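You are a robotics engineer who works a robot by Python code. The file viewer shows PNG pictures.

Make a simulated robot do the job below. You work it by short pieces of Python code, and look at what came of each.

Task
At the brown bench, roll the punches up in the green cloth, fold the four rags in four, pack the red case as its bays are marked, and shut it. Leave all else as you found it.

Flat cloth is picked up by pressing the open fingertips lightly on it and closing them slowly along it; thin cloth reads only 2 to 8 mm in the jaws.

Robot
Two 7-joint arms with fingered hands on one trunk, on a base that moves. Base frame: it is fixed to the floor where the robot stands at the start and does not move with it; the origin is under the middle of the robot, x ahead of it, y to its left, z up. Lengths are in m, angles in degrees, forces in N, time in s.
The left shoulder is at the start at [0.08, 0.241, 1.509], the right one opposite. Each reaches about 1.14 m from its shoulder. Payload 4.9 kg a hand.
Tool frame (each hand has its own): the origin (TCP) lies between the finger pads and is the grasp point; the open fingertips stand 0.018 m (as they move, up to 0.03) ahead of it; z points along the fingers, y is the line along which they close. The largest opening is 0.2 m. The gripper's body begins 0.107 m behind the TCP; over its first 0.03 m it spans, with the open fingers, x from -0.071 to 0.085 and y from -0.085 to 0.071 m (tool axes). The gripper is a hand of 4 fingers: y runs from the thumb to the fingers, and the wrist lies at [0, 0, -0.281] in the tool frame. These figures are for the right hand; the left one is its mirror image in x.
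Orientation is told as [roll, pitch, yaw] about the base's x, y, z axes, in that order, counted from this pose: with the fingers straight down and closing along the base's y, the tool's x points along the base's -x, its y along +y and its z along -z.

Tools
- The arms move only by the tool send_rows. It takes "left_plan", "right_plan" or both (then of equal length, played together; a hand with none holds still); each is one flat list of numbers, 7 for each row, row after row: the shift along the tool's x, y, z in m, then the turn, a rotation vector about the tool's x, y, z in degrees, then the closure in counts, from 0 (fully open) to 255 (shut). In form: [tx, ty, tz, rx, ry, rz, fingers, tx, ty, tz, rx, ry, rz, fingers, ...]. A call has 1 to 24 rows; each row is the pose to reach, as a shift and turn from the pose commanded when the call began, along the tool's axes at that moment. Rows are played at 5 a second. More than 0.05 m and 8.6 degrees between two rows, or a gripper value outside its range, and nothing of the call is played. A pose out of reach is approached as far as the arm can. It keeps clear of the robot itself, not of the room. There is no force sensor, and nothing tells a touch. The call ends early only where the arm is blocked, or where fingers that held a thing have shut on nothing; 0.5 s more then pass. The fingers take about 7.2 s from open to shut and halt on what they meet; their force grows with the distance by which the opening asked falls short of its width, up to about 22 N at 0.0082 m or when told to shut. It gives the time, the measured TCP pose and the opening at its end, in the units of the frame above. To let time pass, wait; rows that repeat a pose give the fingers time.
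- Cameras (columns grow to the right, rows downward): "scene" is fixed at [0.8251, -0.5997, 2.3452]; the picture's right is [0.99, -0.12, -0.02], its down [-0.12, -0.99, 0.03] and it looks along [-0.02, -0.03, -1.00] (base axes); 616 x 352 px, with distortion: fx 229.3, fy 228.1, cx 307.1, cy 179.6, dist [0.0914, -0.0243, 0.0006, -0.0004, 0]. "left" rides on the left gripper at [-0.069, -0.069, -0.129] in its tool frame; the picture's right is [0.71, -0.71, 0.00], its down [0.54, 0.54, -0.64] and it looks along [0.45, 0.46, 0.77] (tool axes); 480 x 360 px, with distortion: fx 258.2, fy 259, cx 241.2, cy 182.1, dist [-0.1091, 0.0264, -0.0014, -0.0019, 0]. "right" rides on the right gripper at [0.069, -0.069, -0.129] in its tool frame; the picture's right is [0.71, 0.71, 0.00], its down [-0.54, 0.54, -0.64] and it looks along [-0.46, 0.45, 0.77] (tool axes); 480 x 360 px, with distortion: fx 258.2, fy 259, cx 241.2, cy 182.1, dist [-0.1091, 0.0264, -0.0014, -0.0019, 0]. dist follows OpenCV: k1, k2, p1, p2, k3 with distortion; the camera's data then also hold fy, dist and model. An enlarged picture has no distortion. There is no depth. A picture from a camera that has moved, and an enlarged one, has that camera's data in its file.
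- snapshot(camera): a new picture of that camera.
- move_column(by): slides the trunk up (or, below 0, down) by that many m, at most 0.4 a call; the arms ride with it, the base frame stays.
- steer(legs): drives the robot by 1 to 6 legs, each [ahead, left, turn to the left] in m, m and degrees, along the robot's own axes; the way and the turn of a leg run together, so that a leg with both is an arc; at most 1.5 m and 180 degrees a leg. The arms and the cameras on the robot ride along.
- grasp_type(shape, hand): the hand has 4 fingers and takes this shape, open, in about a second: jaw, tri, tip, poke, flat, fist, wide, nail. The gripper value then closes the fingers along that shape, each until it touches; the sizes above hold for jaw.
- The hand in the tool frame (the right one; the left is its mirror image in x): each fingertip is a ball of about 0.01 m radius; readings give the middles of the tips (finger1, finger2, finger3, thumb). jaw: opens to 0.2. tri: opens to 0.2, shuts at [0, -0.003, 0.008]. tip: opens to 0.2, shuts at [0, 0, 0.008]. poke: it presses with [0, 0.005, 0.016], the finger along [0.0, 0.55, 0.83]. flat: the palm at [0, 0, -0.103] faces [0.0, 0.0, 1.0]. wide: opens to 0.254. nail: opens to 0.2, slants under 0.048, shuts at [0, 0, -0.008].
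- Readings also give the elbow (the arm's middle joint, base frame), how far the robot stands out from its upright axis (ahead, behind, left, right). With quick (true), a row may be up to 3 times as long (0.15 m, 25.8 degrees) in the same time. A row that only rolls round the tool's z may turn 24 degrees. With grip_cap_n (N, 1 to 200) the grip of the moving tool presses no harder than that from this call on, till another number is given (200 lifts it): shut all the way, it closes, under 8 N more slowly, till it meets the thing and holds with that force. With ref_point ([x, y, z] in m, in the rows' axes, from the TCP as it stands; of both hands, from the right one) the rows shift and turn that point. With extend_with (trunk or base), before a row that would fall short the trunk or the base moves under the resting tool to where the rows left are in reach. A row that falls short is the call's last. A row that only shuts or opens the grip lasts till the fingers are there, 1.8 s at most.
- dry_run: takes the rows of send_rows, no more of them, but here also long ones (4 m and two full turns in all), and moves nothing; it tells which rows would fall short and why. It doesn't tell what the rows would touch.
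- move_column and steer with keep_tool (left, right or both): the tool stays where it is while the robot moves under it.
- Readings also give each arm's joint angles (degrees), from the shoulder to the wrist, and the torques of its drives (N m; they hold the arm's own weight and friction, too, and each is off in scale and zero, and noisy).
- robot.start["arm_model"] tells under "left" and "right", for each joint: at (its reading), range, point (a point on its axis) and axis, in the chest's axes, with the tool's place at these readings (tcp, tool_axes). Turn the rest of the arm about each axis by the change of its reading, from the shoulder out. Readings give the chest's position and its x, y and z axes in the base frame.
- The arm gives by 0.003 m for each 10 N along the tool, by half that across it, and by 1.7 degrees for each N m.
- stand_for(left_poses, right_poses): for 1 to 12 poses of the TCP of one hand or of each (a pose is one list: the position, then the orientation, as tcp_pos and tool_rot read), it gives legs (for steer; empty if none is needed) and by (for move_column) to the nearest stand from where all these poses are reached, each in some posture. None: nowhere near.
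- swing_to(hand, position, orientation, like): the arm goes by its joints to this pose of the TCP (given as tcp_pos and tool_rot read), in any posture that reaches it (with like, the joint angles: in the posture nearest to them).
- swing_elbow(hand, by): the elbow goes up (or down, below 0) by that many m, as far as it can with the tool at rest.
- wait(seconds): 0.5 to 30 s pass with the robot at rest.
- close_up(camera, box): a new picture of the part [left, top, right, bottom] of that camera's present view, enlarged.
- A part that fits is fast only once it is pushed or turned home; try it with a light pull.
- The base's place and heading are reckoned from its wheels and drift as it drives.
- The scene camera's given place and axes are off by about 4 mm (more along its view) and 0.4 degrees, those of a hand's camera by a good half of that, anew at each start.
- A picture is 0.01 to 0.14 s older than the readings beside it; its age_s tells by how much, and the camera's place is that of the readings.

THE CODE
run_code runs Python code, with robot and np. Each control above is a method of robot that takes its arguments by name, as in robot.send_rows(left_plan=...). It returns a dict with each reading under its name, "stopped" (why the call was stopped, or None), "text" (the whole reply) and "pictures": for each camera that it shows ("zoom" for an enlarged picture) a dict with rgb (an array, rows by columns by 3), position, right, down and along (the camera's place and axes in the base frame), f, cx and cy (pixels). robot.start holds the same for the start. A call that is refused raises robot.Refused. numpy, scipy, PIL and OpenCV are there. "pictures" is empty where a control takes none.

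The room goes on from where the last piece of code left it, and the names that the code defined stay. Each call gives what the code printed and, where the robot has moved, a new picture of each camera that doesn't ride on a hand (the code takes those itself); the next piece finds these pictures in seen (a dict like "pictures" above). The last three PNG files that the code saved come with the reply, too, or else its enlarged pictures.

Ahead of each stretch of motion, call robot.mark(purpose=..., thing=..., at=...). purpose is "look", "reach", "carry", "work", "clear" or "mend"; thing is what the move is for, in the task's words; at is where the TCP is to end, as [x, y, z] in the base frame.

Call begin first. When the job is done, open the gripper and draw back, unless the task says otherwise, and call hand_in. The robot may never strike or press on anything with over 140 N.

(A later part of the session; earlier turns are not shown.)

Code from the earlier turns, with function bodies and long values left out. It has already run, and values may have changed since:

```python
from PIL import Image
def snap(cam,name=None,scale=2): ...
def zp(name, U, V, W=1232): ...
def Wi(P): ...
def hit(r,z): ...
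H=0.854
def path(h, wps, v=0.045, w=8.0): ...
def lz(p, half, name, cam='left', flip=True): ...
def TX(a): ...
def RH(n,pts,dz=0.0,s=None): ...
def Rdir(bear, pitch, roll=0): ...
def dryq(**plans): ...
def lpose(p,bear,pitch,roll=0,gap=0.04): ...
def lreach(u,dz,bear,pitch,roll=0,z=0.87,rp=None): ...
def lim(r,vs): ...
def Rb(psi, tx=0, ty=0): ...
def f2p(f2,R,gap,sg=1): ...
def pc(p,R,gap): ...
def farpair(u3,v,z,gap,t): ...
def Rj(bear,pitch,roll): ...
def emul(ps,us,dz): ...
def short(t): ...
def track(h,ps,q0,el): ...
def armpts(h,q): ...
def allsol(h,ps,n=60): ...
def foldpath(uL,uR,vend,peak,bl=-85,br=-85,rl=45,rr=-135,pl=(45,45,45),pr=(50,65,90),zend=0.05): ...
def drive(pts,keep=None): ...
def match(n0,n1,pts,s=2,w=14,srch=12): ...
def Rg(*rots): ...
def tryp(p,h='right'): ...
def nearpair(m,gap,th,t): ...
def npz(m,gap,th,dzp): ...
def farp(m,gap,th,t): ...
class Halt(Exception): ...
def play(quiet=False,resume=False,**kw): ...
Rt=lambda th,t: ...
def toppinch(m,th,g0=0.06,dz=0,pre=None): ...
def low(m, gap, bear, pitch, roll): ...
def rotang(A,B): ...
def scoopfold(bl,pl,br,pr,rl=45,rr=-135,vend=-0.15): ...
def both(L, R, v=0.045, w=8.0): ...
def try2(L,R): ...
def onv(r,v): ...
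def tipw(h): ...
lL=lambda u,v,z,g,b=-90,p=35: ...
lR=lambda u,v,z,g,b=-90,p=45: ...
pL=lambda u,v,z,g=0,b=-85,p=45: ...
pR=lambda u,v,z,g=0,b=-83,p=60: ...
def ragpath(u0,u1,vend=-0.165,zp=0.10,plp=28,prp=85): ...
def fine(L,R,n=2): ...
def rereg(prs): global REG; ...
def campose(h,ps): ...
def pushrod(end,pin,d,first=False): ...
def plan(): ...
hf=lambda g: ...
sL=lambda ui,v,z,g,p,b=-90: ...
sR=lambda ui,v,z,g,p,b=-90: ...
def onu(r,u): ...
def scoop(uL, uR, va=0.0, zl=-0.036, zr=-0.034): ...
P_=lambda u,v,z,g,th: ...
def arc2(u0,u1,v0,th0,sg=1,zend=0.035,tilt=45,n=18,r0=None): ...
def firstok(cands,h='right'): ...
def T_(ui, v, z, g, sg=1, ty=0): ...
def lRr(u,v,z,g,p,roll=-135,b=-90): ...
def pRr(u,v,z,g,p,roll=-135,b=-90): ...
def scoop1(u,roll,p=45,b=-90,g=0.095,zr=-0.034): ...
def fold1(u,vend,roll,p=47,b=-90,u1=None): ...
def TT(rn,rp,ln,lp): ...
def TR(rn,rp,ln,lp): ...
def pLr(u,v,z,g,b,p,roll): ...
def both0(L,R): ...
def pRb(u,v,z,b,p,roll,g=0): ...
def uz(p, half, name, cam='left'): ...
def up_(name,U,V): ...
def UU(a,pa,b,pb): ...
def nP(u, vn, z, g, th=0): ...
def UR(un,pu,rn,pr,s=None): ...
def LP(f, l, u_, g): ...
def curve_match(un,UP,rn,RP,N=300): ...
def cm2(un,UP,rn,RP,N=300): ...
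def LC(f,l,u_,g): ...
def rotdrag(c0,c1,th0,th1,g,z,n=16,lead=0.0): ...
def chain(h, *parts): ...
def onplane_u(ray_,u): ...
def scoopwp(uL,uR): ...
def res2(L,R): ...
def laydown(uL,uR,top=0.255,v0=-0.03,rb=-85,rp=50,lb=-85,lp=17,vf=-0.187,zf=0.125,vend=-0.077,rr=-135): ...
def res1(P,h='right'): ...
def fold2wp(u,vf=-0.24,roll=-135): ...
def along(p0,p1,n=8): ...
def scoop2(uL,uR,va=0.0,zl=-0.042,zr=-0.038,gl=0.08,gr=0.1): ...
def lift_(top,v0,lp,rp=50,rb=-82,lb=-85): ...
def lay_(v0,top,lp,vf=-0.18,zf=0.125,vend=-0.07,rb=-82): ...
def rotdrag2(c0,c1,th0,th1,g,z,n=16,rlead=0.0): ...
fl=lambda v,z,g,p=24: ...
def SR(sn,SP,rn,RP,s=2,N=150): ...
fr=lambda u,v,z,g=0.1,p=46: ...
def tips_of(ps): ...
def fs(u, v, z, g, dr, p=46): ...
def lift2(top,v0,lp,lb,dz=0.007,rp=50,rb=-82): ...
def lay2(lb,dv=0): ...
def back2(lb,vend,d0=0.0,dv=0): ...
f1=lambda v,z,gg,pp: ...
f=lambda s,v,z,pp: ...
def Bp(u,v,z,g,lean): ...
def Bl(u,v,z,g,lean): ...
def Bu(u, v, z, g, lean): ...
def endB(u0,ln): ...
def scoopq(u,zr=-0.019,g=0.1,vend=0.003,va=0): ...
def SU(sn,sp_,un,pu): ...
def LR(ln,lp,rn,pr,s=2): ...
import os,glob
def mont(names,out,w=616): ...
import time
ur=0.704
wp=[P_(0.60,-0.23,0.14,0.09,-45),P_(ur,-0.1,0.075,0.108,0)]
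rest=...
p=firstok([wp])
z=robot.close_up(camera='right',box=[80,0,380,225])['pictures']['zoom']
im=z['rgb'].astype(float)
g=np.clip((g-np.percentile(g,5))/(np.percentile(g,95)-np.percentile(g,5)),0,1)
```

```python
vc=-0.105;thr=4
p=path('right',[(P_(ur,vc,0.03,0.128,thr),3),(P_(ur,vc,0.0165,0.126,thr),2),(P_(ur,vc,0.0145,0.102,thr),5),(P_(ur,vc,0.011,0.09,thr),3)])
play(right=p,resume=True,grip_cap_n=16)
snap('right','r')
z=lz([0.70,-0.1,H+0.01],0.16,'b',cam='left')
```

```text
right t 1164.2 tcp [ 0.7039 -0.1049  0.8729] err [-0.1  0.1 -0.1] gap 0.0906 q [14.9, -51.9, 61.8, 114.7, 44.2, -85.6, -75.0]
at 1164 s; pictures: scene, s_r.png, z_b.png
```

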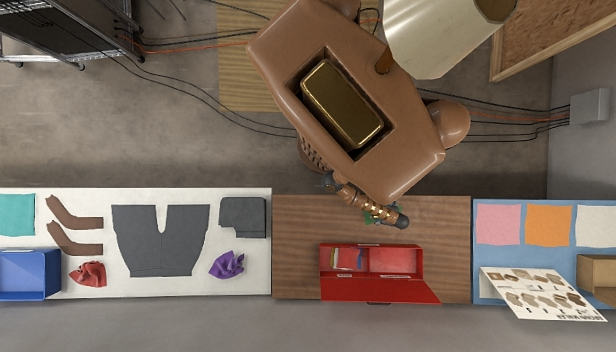

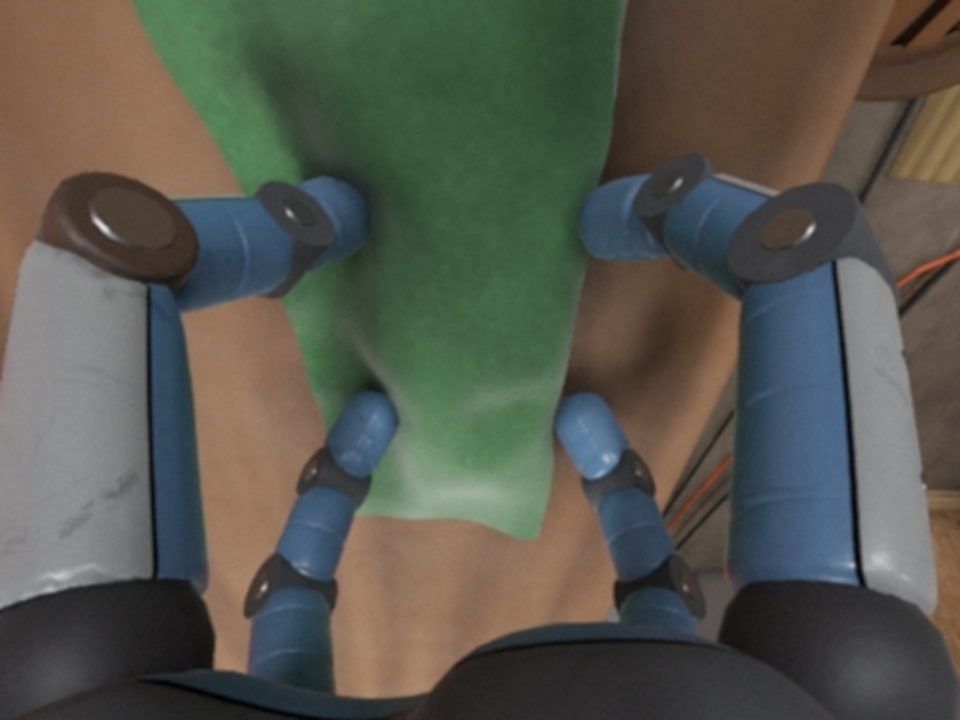

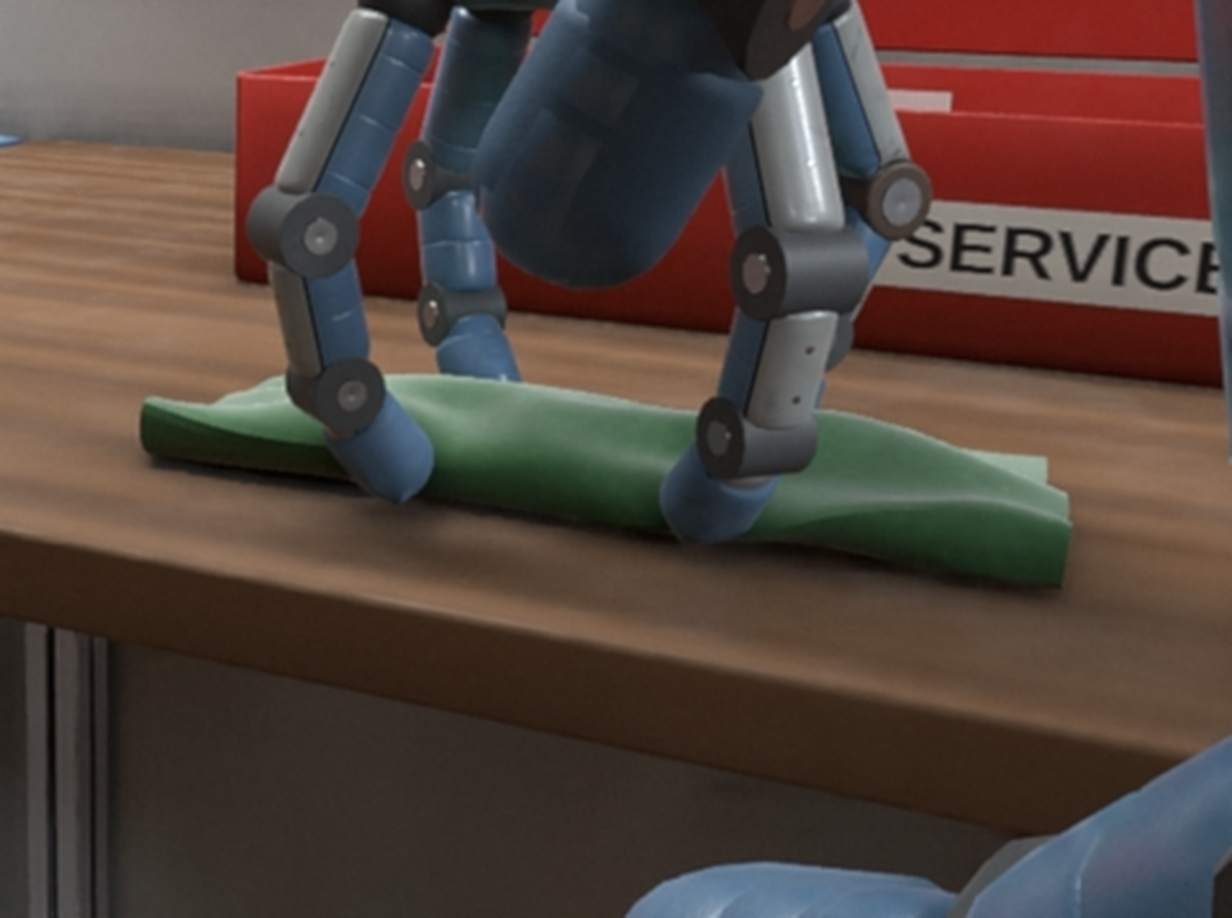

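```python
p=path('right',[(P_(ur,vc,0.0098,0.084,thr),2),(P_(ur,vc,0.0098,0.058,thr),9)])
r=play(right=p,resume=True,grip_cap_n=16)
print({k:v for k,v in r.items() if 'right' in k and ('tip' in k or 'finger' in k)})
snap('right','r')
z=lz([0.70,-0.1,H+0.01],0.16,'b',cam='left')
```

```text
right t 1167.1 tcp [ 0.7046 -0.1057  0.8771] err [ 0.5 -0.8  5.3] gap 0.0687 q [15.0, -52.0, 61.9, 115.2, 43.9, -85.5, -74.9]
{'right_finger_gap': 0.0687, 'right_fingertips': [[0.0415, 0.0059, 0.0071], [0.004, 0.0391, 0.0062], [-0.0394, -0.0054, 0.0056], [0.0004, -0.0388, 0.0062]]}
at 1167 s; pictures: scene, s_r.png, z_b.png
```

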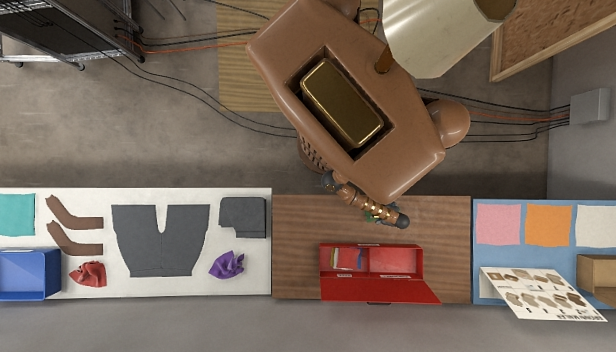

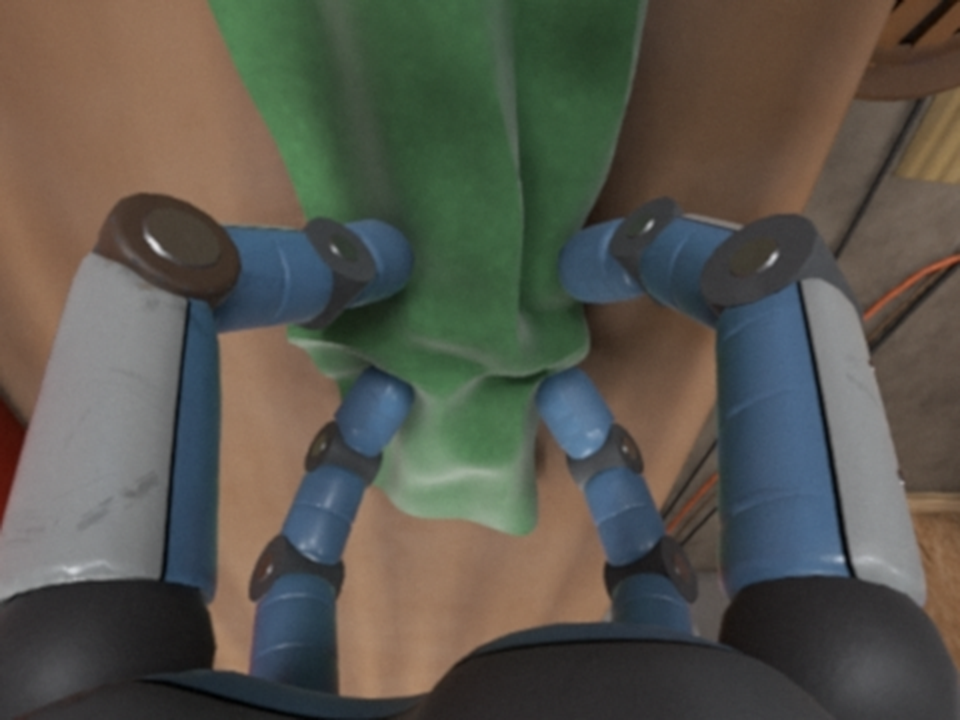

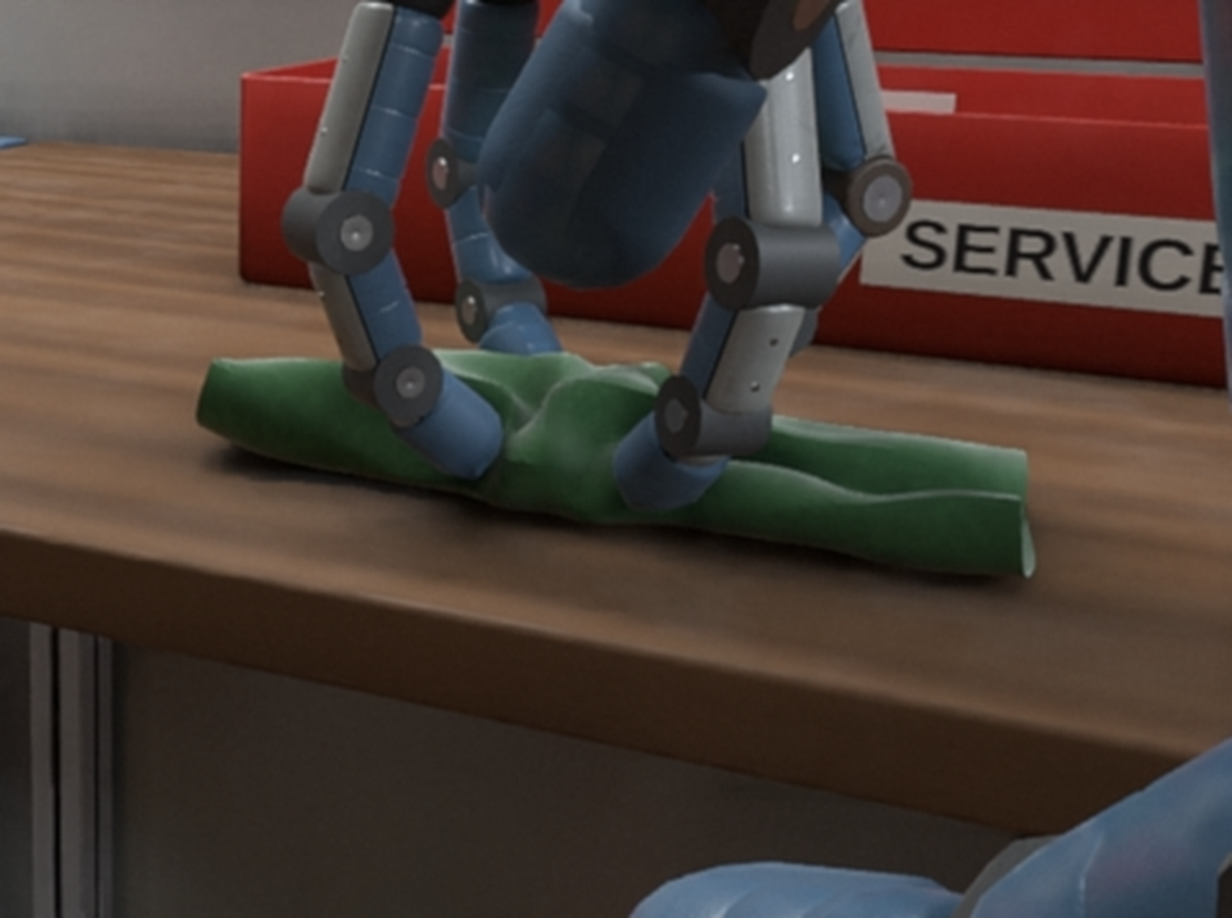

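```python
print(tipw('right'))
z=robot.close_up(camera='right',box=[120,90,360,270])['pictures']['zoom']
Image.fromarray(np.clip(z['rgb'].astype(float)*1.4,0,255).astype(np.uint8)).resize((1232,924),Image.LANCZOS).save('z_rr.png')
z=lz([0.70,-0.09,H+0.015],0.07,'c',cam='left')
print(r['text'])
```

```text
[[ 0.6772 -0.074   0.0158]
 [ 0.7273 -0.0737  0.0168]
 [ 0.7308 -0.1357  0.0177]
 [ 0.6788 -0.1347  0.017 ]]
time_s: 1167.1
left_tcp_pos: [1.2436, -0.5347, 0.9601]
left_tool_rot: [27.4, 24.7, 164.3]
left_finger_gap: 0.0999
left_shape: jaw
left_fingertips: [[-0.0593, 0.0, 0.0078], [0.0002, 0.0597, 0.0082], [0.0599, -0.0003, 0.0079], [0.0004, -0.0607, 0.0082]]
left_joint angles: [-31.5, -19.6, -44.9, 125.6, 4.5, -79.9, -76.1]
left_joint torques: [-0.48, 3.18, -3.16, 18.33, 0.46, 1.46, -0.08]
left_elbow: [0.852, -0.15, 1.077]
right_tcp_pos: [1.2753, -0.9057, 0.8771]
right_tool_rot: [-0.1, -0.3, -47.8]
right_finger_gap: 0.0687
right_shape: jaw
right_fingertips: [[0.0415, 0.0059, 0.0071], [0.004, 0.0391, 0.0062], [-0.0394, -0.0054, 0.0056], [0.0004, -0.0388, 0.0062]]
right_joint angles: [15.0, -52.0, 61.9, 115.2, 43.9, -85.5, -74.9]
right_joint torques: [0.03, -17.86, 3.69, 3.84, -0.39, -0.32, 0.08]
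right_elbow: [0.946, -0.658, 1.218]
right joints allow a turn about the tool's z of: [0.0, -110.0]
trunk travel left (down, up): [-0.526, 0.314]
robot x, y, heading: [1.0452, -0.3573, 35.4]
stands out: [0.3, 0.35, 0.36, 0.67]
chest position: [1.0464, -0.3561, 1.5086]
chest axes: [[0.8141, 0.5807, 0.0008], [-0.5807, 0.8141, 0.0003], [-0.0005, -0.0008, 1.0]]
at 1167 s; pictures: z_rr.png, z_c.png
```

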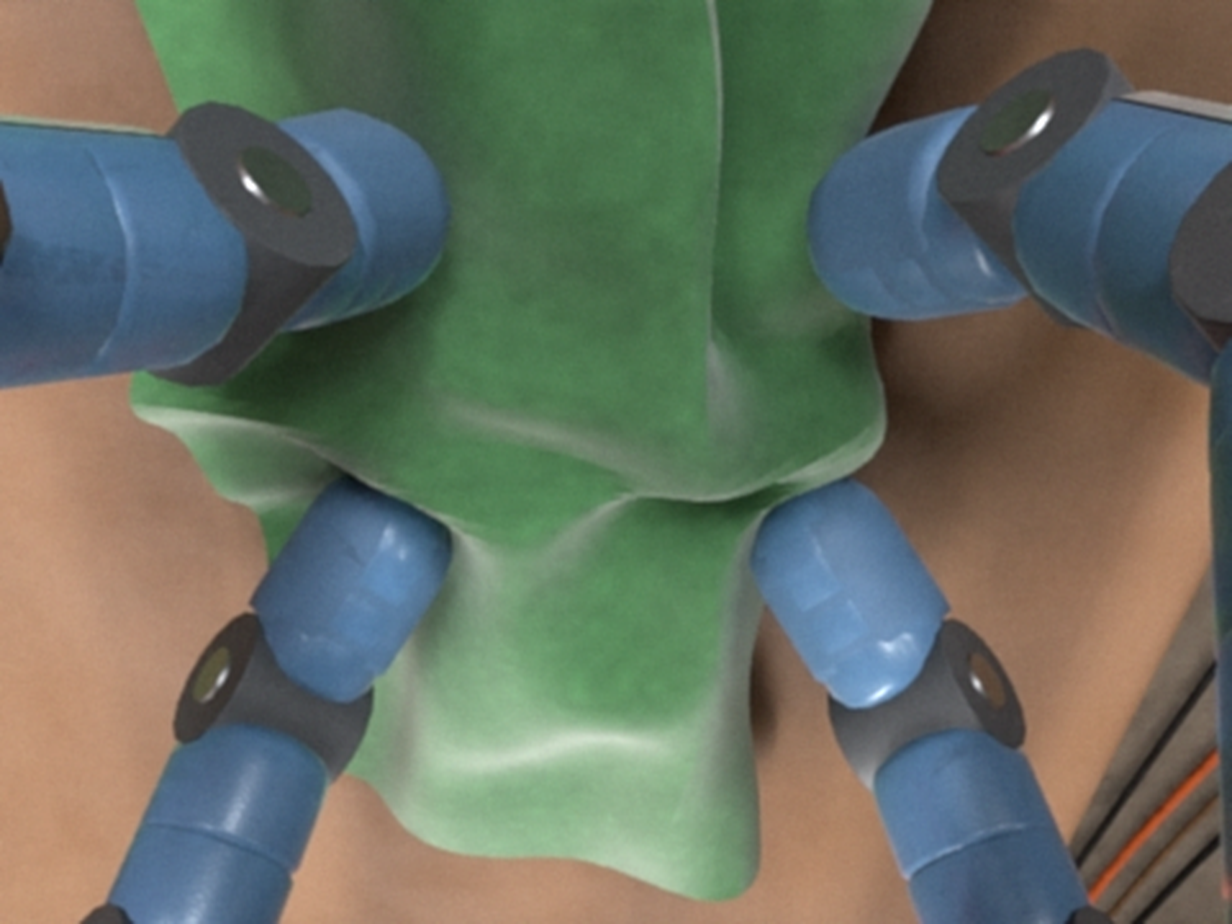

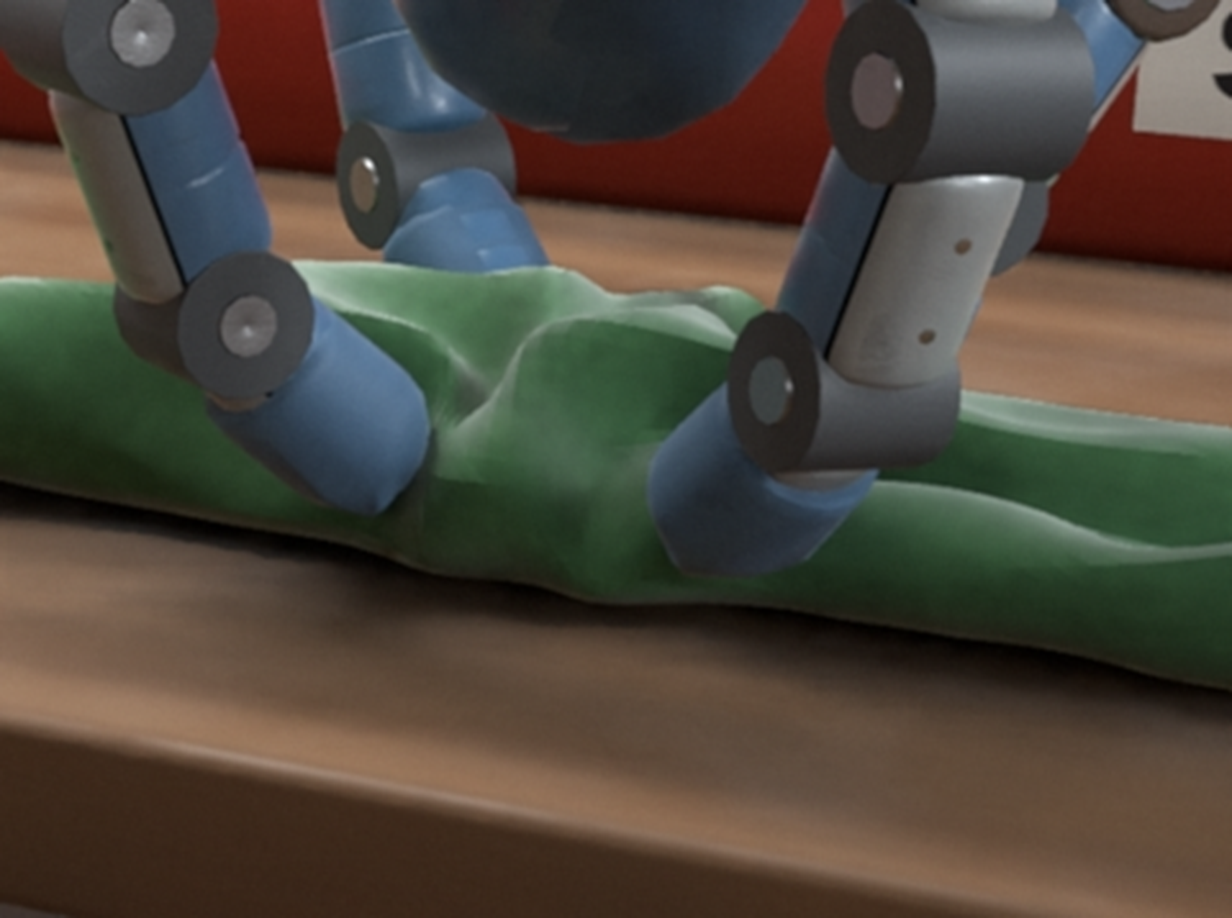

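```python
robot.mark(purpose='carry',thing='punch roll into the PUNCH ROLL bay',at=list(P_(0.758,-0.42,0.02,0,0)[0]))
p=[P_(ur,vc,0.0098,0,thr)]+[P_(ur,vc,z_,0,thr) for z_ in np.linspace(0.011,0.024,13)]
r=play(right=p,resume=True,grip_cap_n=18)
print(tipw('right'))
snap('right','r')
z=lz([0.70,-0.1,H+0.01],0.16,'b',cam='left')
```

```text
right t 1170.5 tcp [ 0.7034 -0.1059  0.8862] err [-0.7 -0.8  0.2] gap 0.0333 q [14.9, -52.6, 62.5, 116.3, 44.7, -86.6, -74.5]
[[ 0.6921 -0.0965  0.0285]
 [ 0.7135 -0.0824  0.027 ]
 [ 0.7166 -0.129   0.0243]
 [ 0.6909 -0.1203  0.0281]]
at 1171 s; pictures: scene, s_r.png, z_b.png
```

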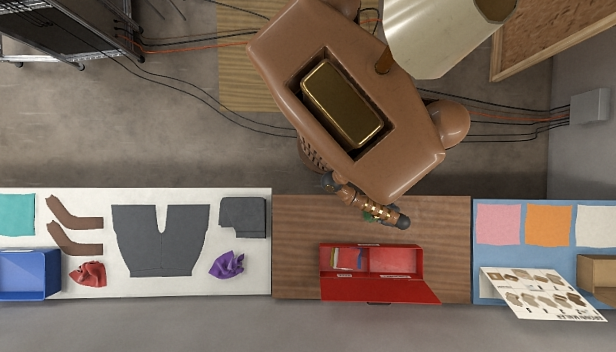

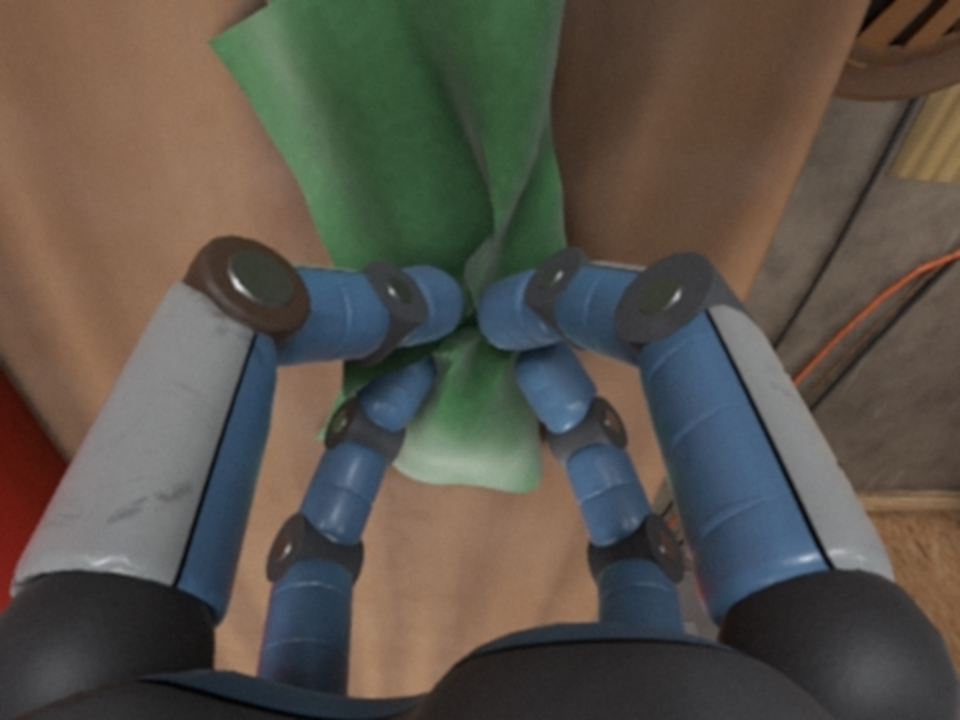

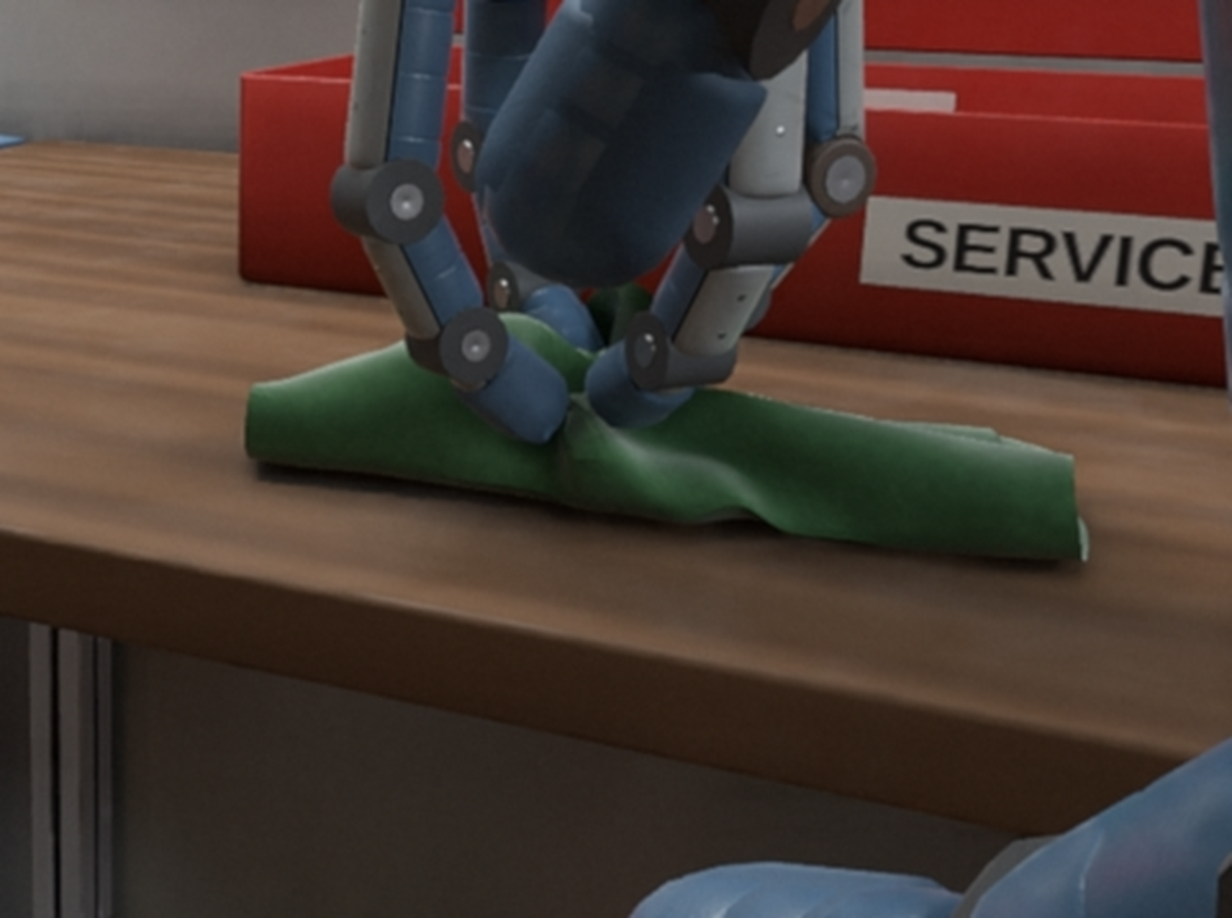

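```python
o=RH('r',[(535,488,0.015),(410,480,0.005),(211,43,0.002)],0,2)
p=[P_(ur,vc,z_,0,thr) for z_ in np.linspace(0.025,0.036,11)]
r=play(right=p,resume=True,grip_cap_n=22)
print(tipw('right'),r['right_joint torques'])
snap('right','r')
z=lz([0.70,-0.1,H+0.01],0.16,'b',cam='left')
```

```text
(535, 488, 0.015) [ 0.7984 -0.0744]
(410, 480, 0.005) [ 0.8095 -0.1335]
(211, 43, 0.002) [ 0.6271 -0.1853]
right t 1173.0 tcp [ 0.7038 -0.1056  0.8974] err [-0.3 -0.6 -0.6] gap 0.0225 q [14.8, -53.1, 63.3, 117.5, 45.5, -87.7, -74.0]
[[ 0.6965 -0.0995  0.0409]
 [ 0.7118 -0.0956  0.0396]
 [ 0.714  -0.1151  0.038 ]
 [ 0.6941 -0.1171  0.0378]] [-1.47, -19.37, 7.04, 6.41, -0.15, -0.2, 0.08]
at 1173 s; pictures: scene, s_r.png, z_b.png
```

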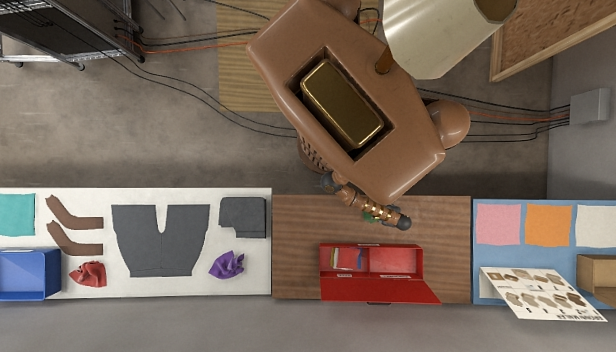

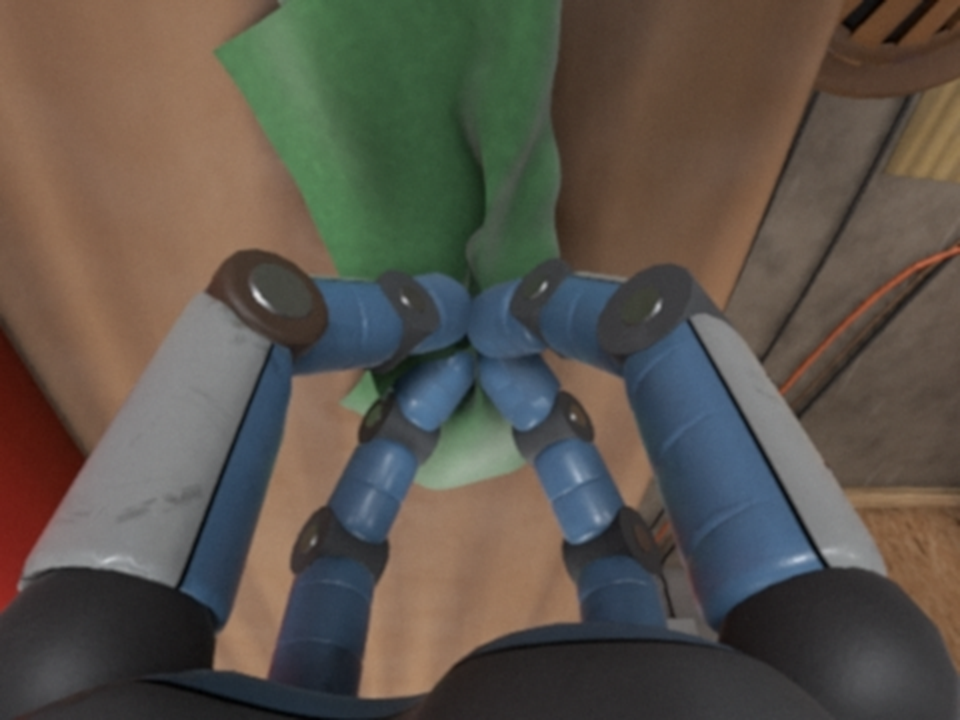

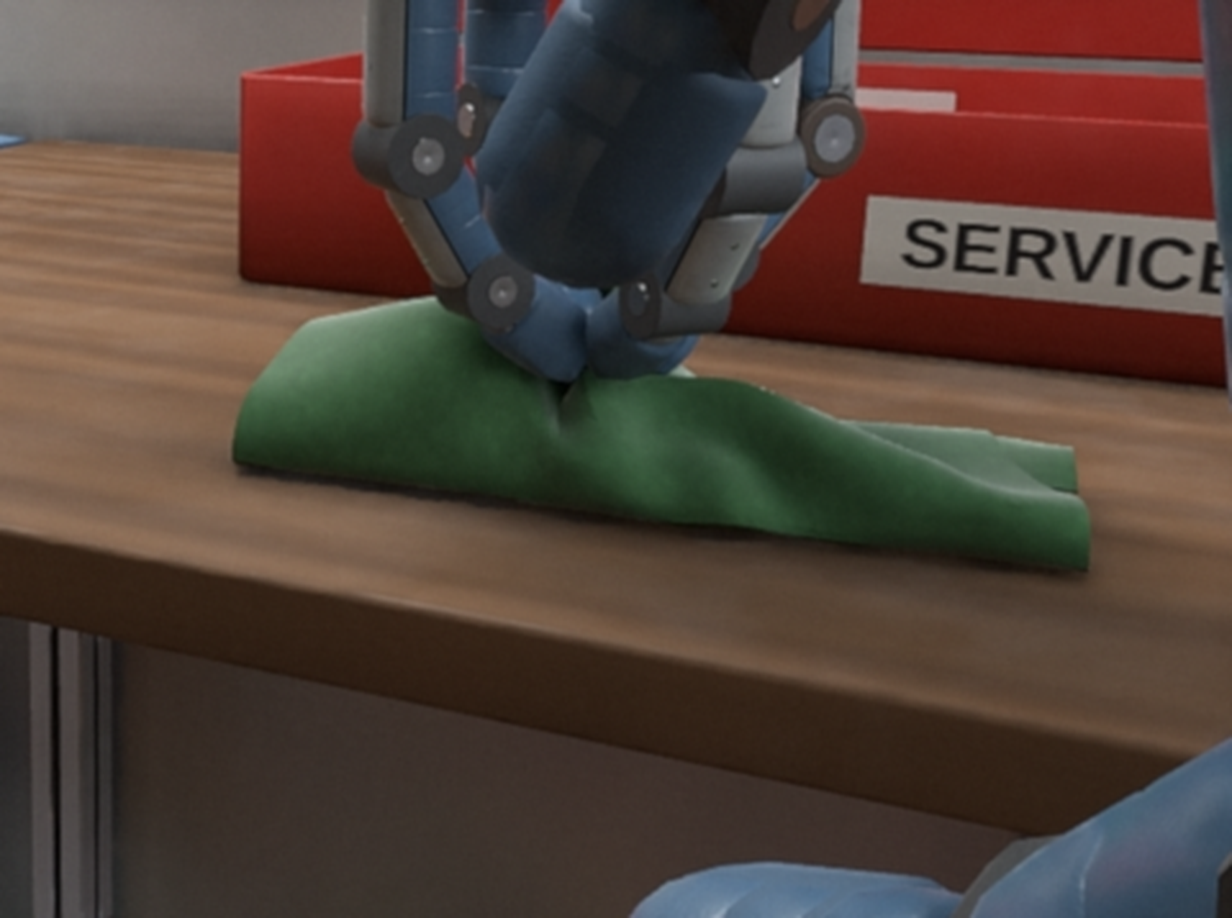

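```python
z=robot.close_up(camera='right',box=[120,90,360,270])['pictures']['zoom']
Image.fromarray(np.clip(z['rgb'].astype(float)*1.4,0,255).astype(np.uint8)).resize((1232,924),Image.LANCZOS).save('z_rr.png')
z=lz([0.70,-0.1,H+0.025],0.06,'c',cam='left')
z=lz([0.71,-0.12,H],0.2,'a',cam='scene')
```

```text
at 1173 s; pictures: z_rr.png, z_c.png, z_a.png
```

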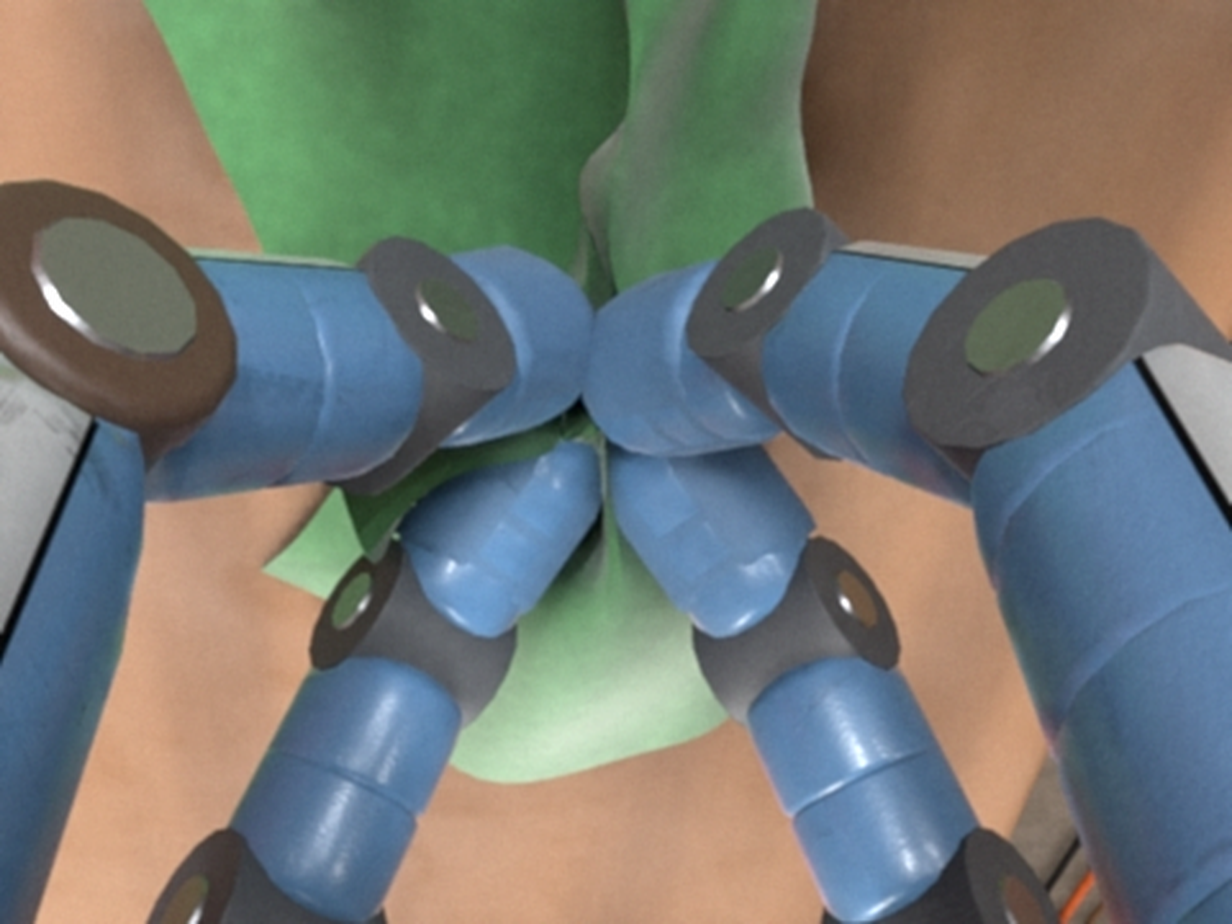

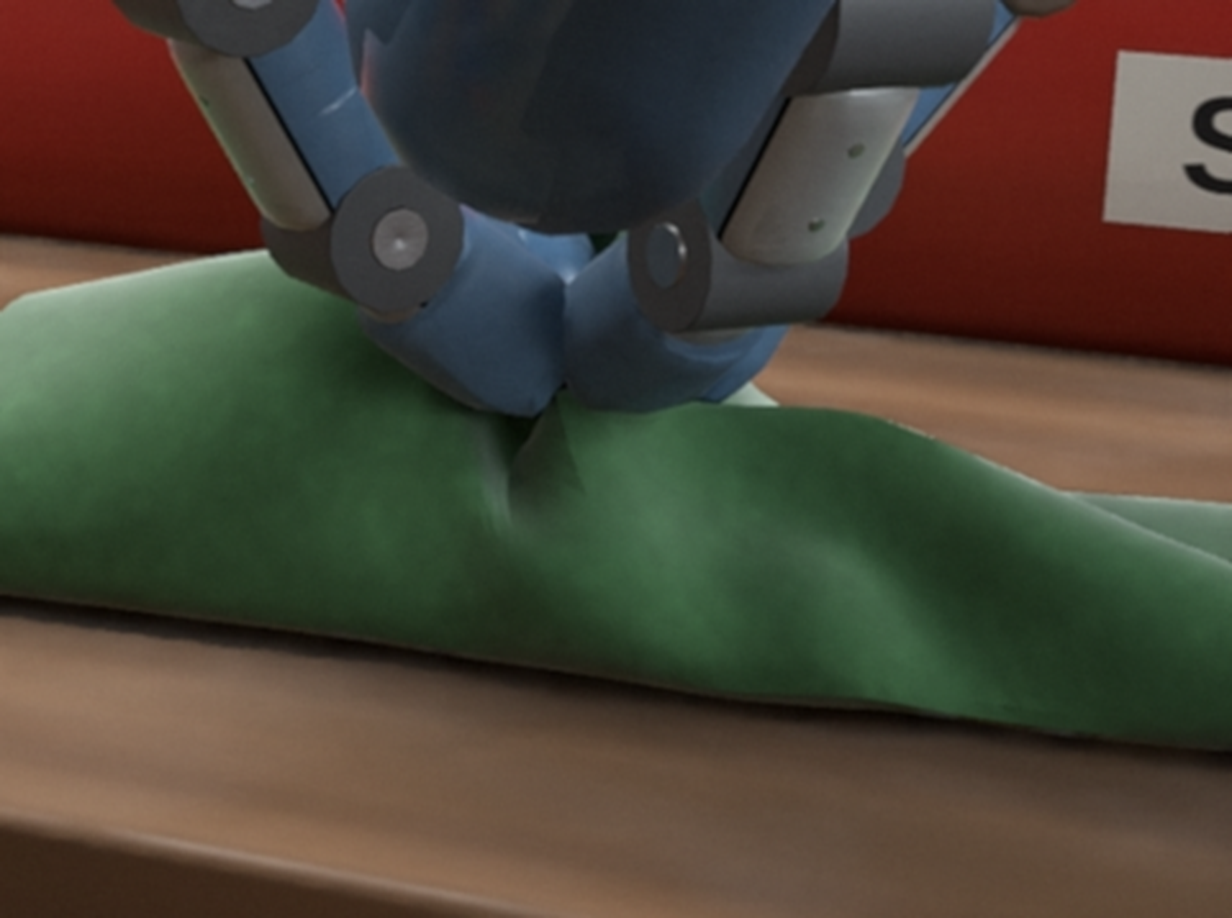

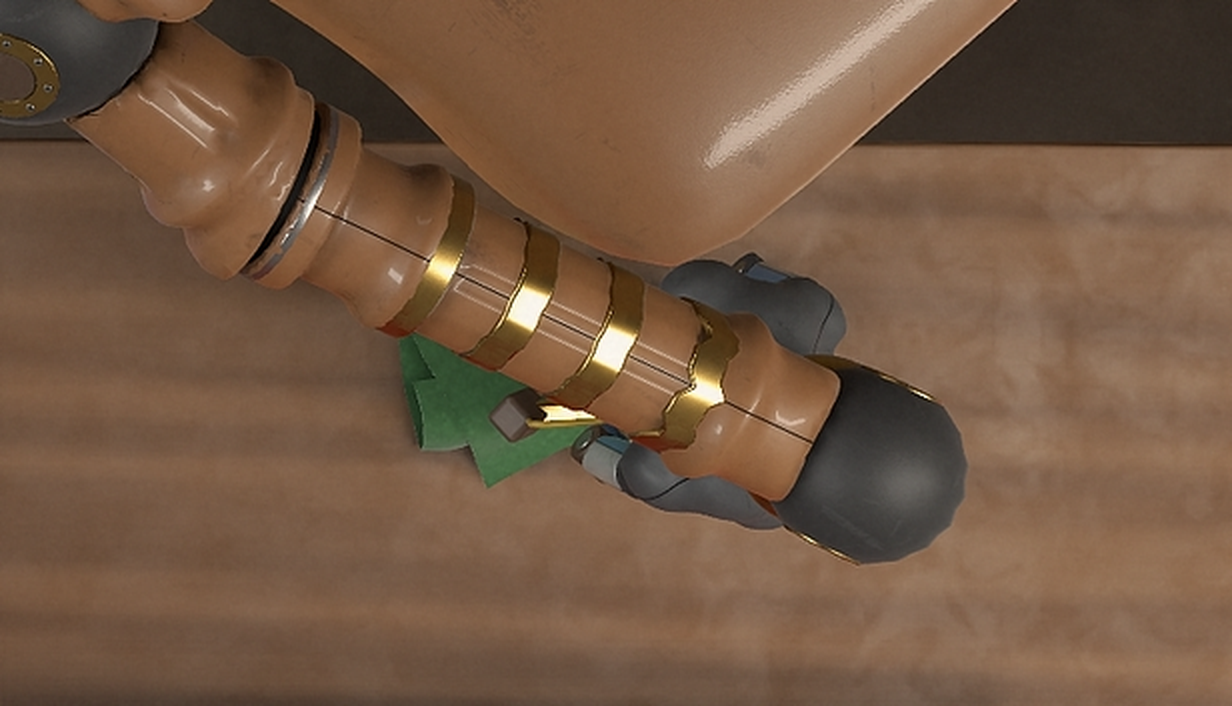

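```python
robot.mark(purpose='mend',thing='punch roll: let go after the grip slipped',at=list(P_(ur,-0.118,0.06,0.09,thr)[0]))
p=path('right',[(P_(ur,-0.108,0.033,0.0,thr),1),(P_(ur,-0.113,0.033,0.03,thr),5),(P_(ur,-0.122,0.034,0.08,thr),8),(P_(ur,-0.118,0.06,0.09,thr),2)])
r=play(right=p,resume=True,grip_cap_n=12)
snap('right','r')
z=lz([0.70,-0.1,H+0.01],0.16,'b',cam='left')
```

```text
right t 1177.1 tcp [ 0.7043 -0.1188  0.922 ] err [ 0.2 -0.8  0. ] gap 0.0888 q [13.3, -54.2, 66.6, 118.3, 48.0, -89.6, -73.9]
at 1177 s; pictures: scene, s_r.png, z_b.png
```

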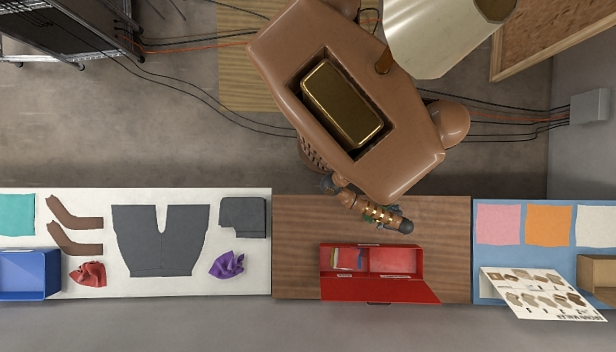

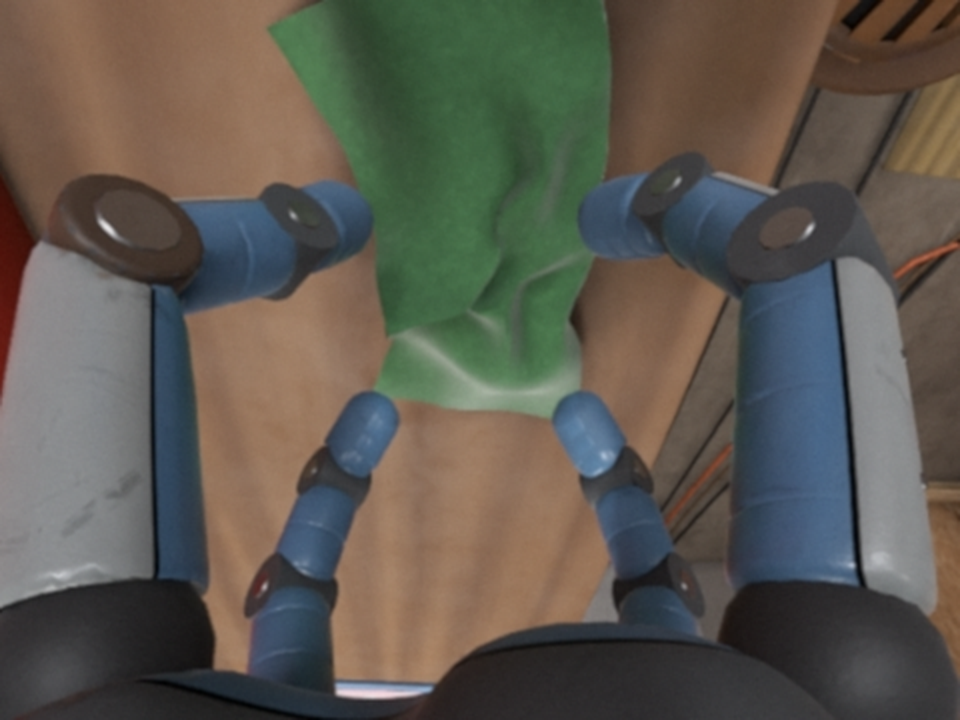

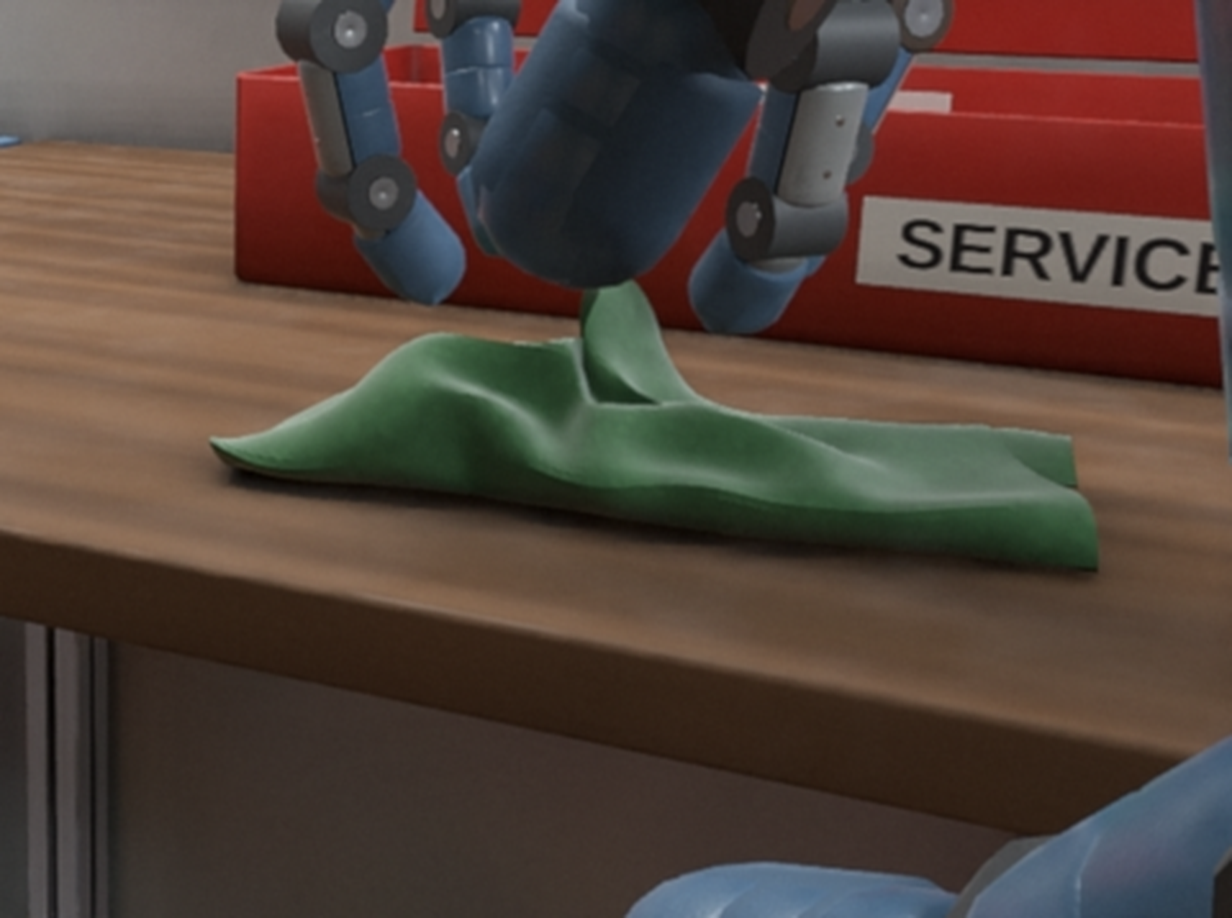

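```python
o=RH('r',[(270,28,0.002),(325,0,0.004),(345,150,0.002),(373,240,0.01),(388,333,0.035),(377,388,0.003),(470,410,0.012),(552,416,0.012),(581,385,0.012),(572,320,0.01),(590,265,0.01),(609,150,0.01),(607,20,0.01)],0,2)
for q in [(1097,570,0.002),(1075,437,0.002),(215,440,0.012),(480,483,0.002),(600,520,0.002),(800,540,0.002)]:
    print(q,Wi(hit(zp('b',q[0],q[1]),H+q[2])).round(4))
z=robot.close_up(camera='right',box=[100,0,380,210])['pictures']['zoom']
Image.fromarray(np.clip(z['rgb'].astype(float)*1.4,0,255).astype(np.uint8)).resize((1232,924),Image.LANCZOS).save('z_rr.png')
z=lz([0.71,-0.12,H],0.2,'a',cam='scene')
```

```text
(270, 28, 0.002) [ 0.6278 -0.1934]
(325, 0, 0.004) [ 0.6189 -0.1738]
(345, 150, 0.002) [ 0.6673 -0.1717]
(373, 240, 0.01) [ 0.6995 -0.1618]
(388, 333, 0.035) [ 0.7261 -0.1535]
(377, 388, 0.003) [ 0.7853 -0.1666]
(470, 410, 0.012) [ 0.7887 -0.1188]
(552, 416, 0.012) [ 0.7903 -0.0769]
(581, 385, 0.012) [ 0.7683 -0.0661]
(572, 320, 0.01) [ 0.7322 -0.0767]
(590, 265, 0.01) [ 0.7047 -0.074 ]
(609, 150, 0.01) [ 0.6583 -0.076 ]
(607, 20, 0.01) [ 0.6181 -0.0847]
(1097, 570, 0.002) [ 0.5778 -0.0879  0.856 ]
(1075, 437, 0.002) [ 0.5938 -0.2091  0.856 ]
(215, 440, 0.012) [ 0.7869 -0.0526  0.866 ]
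(480, 483, 0.002) [ 0.7241 -0.0821  0.856 ]
(600, 520, 0.002) [ 0.6874 -0.0672  0.856 ]
(800, 540, 0.002) [ 0.6413 -0.076   0.856 ]
at 1177 s; pictures: z_rr.png, z_a.png
```

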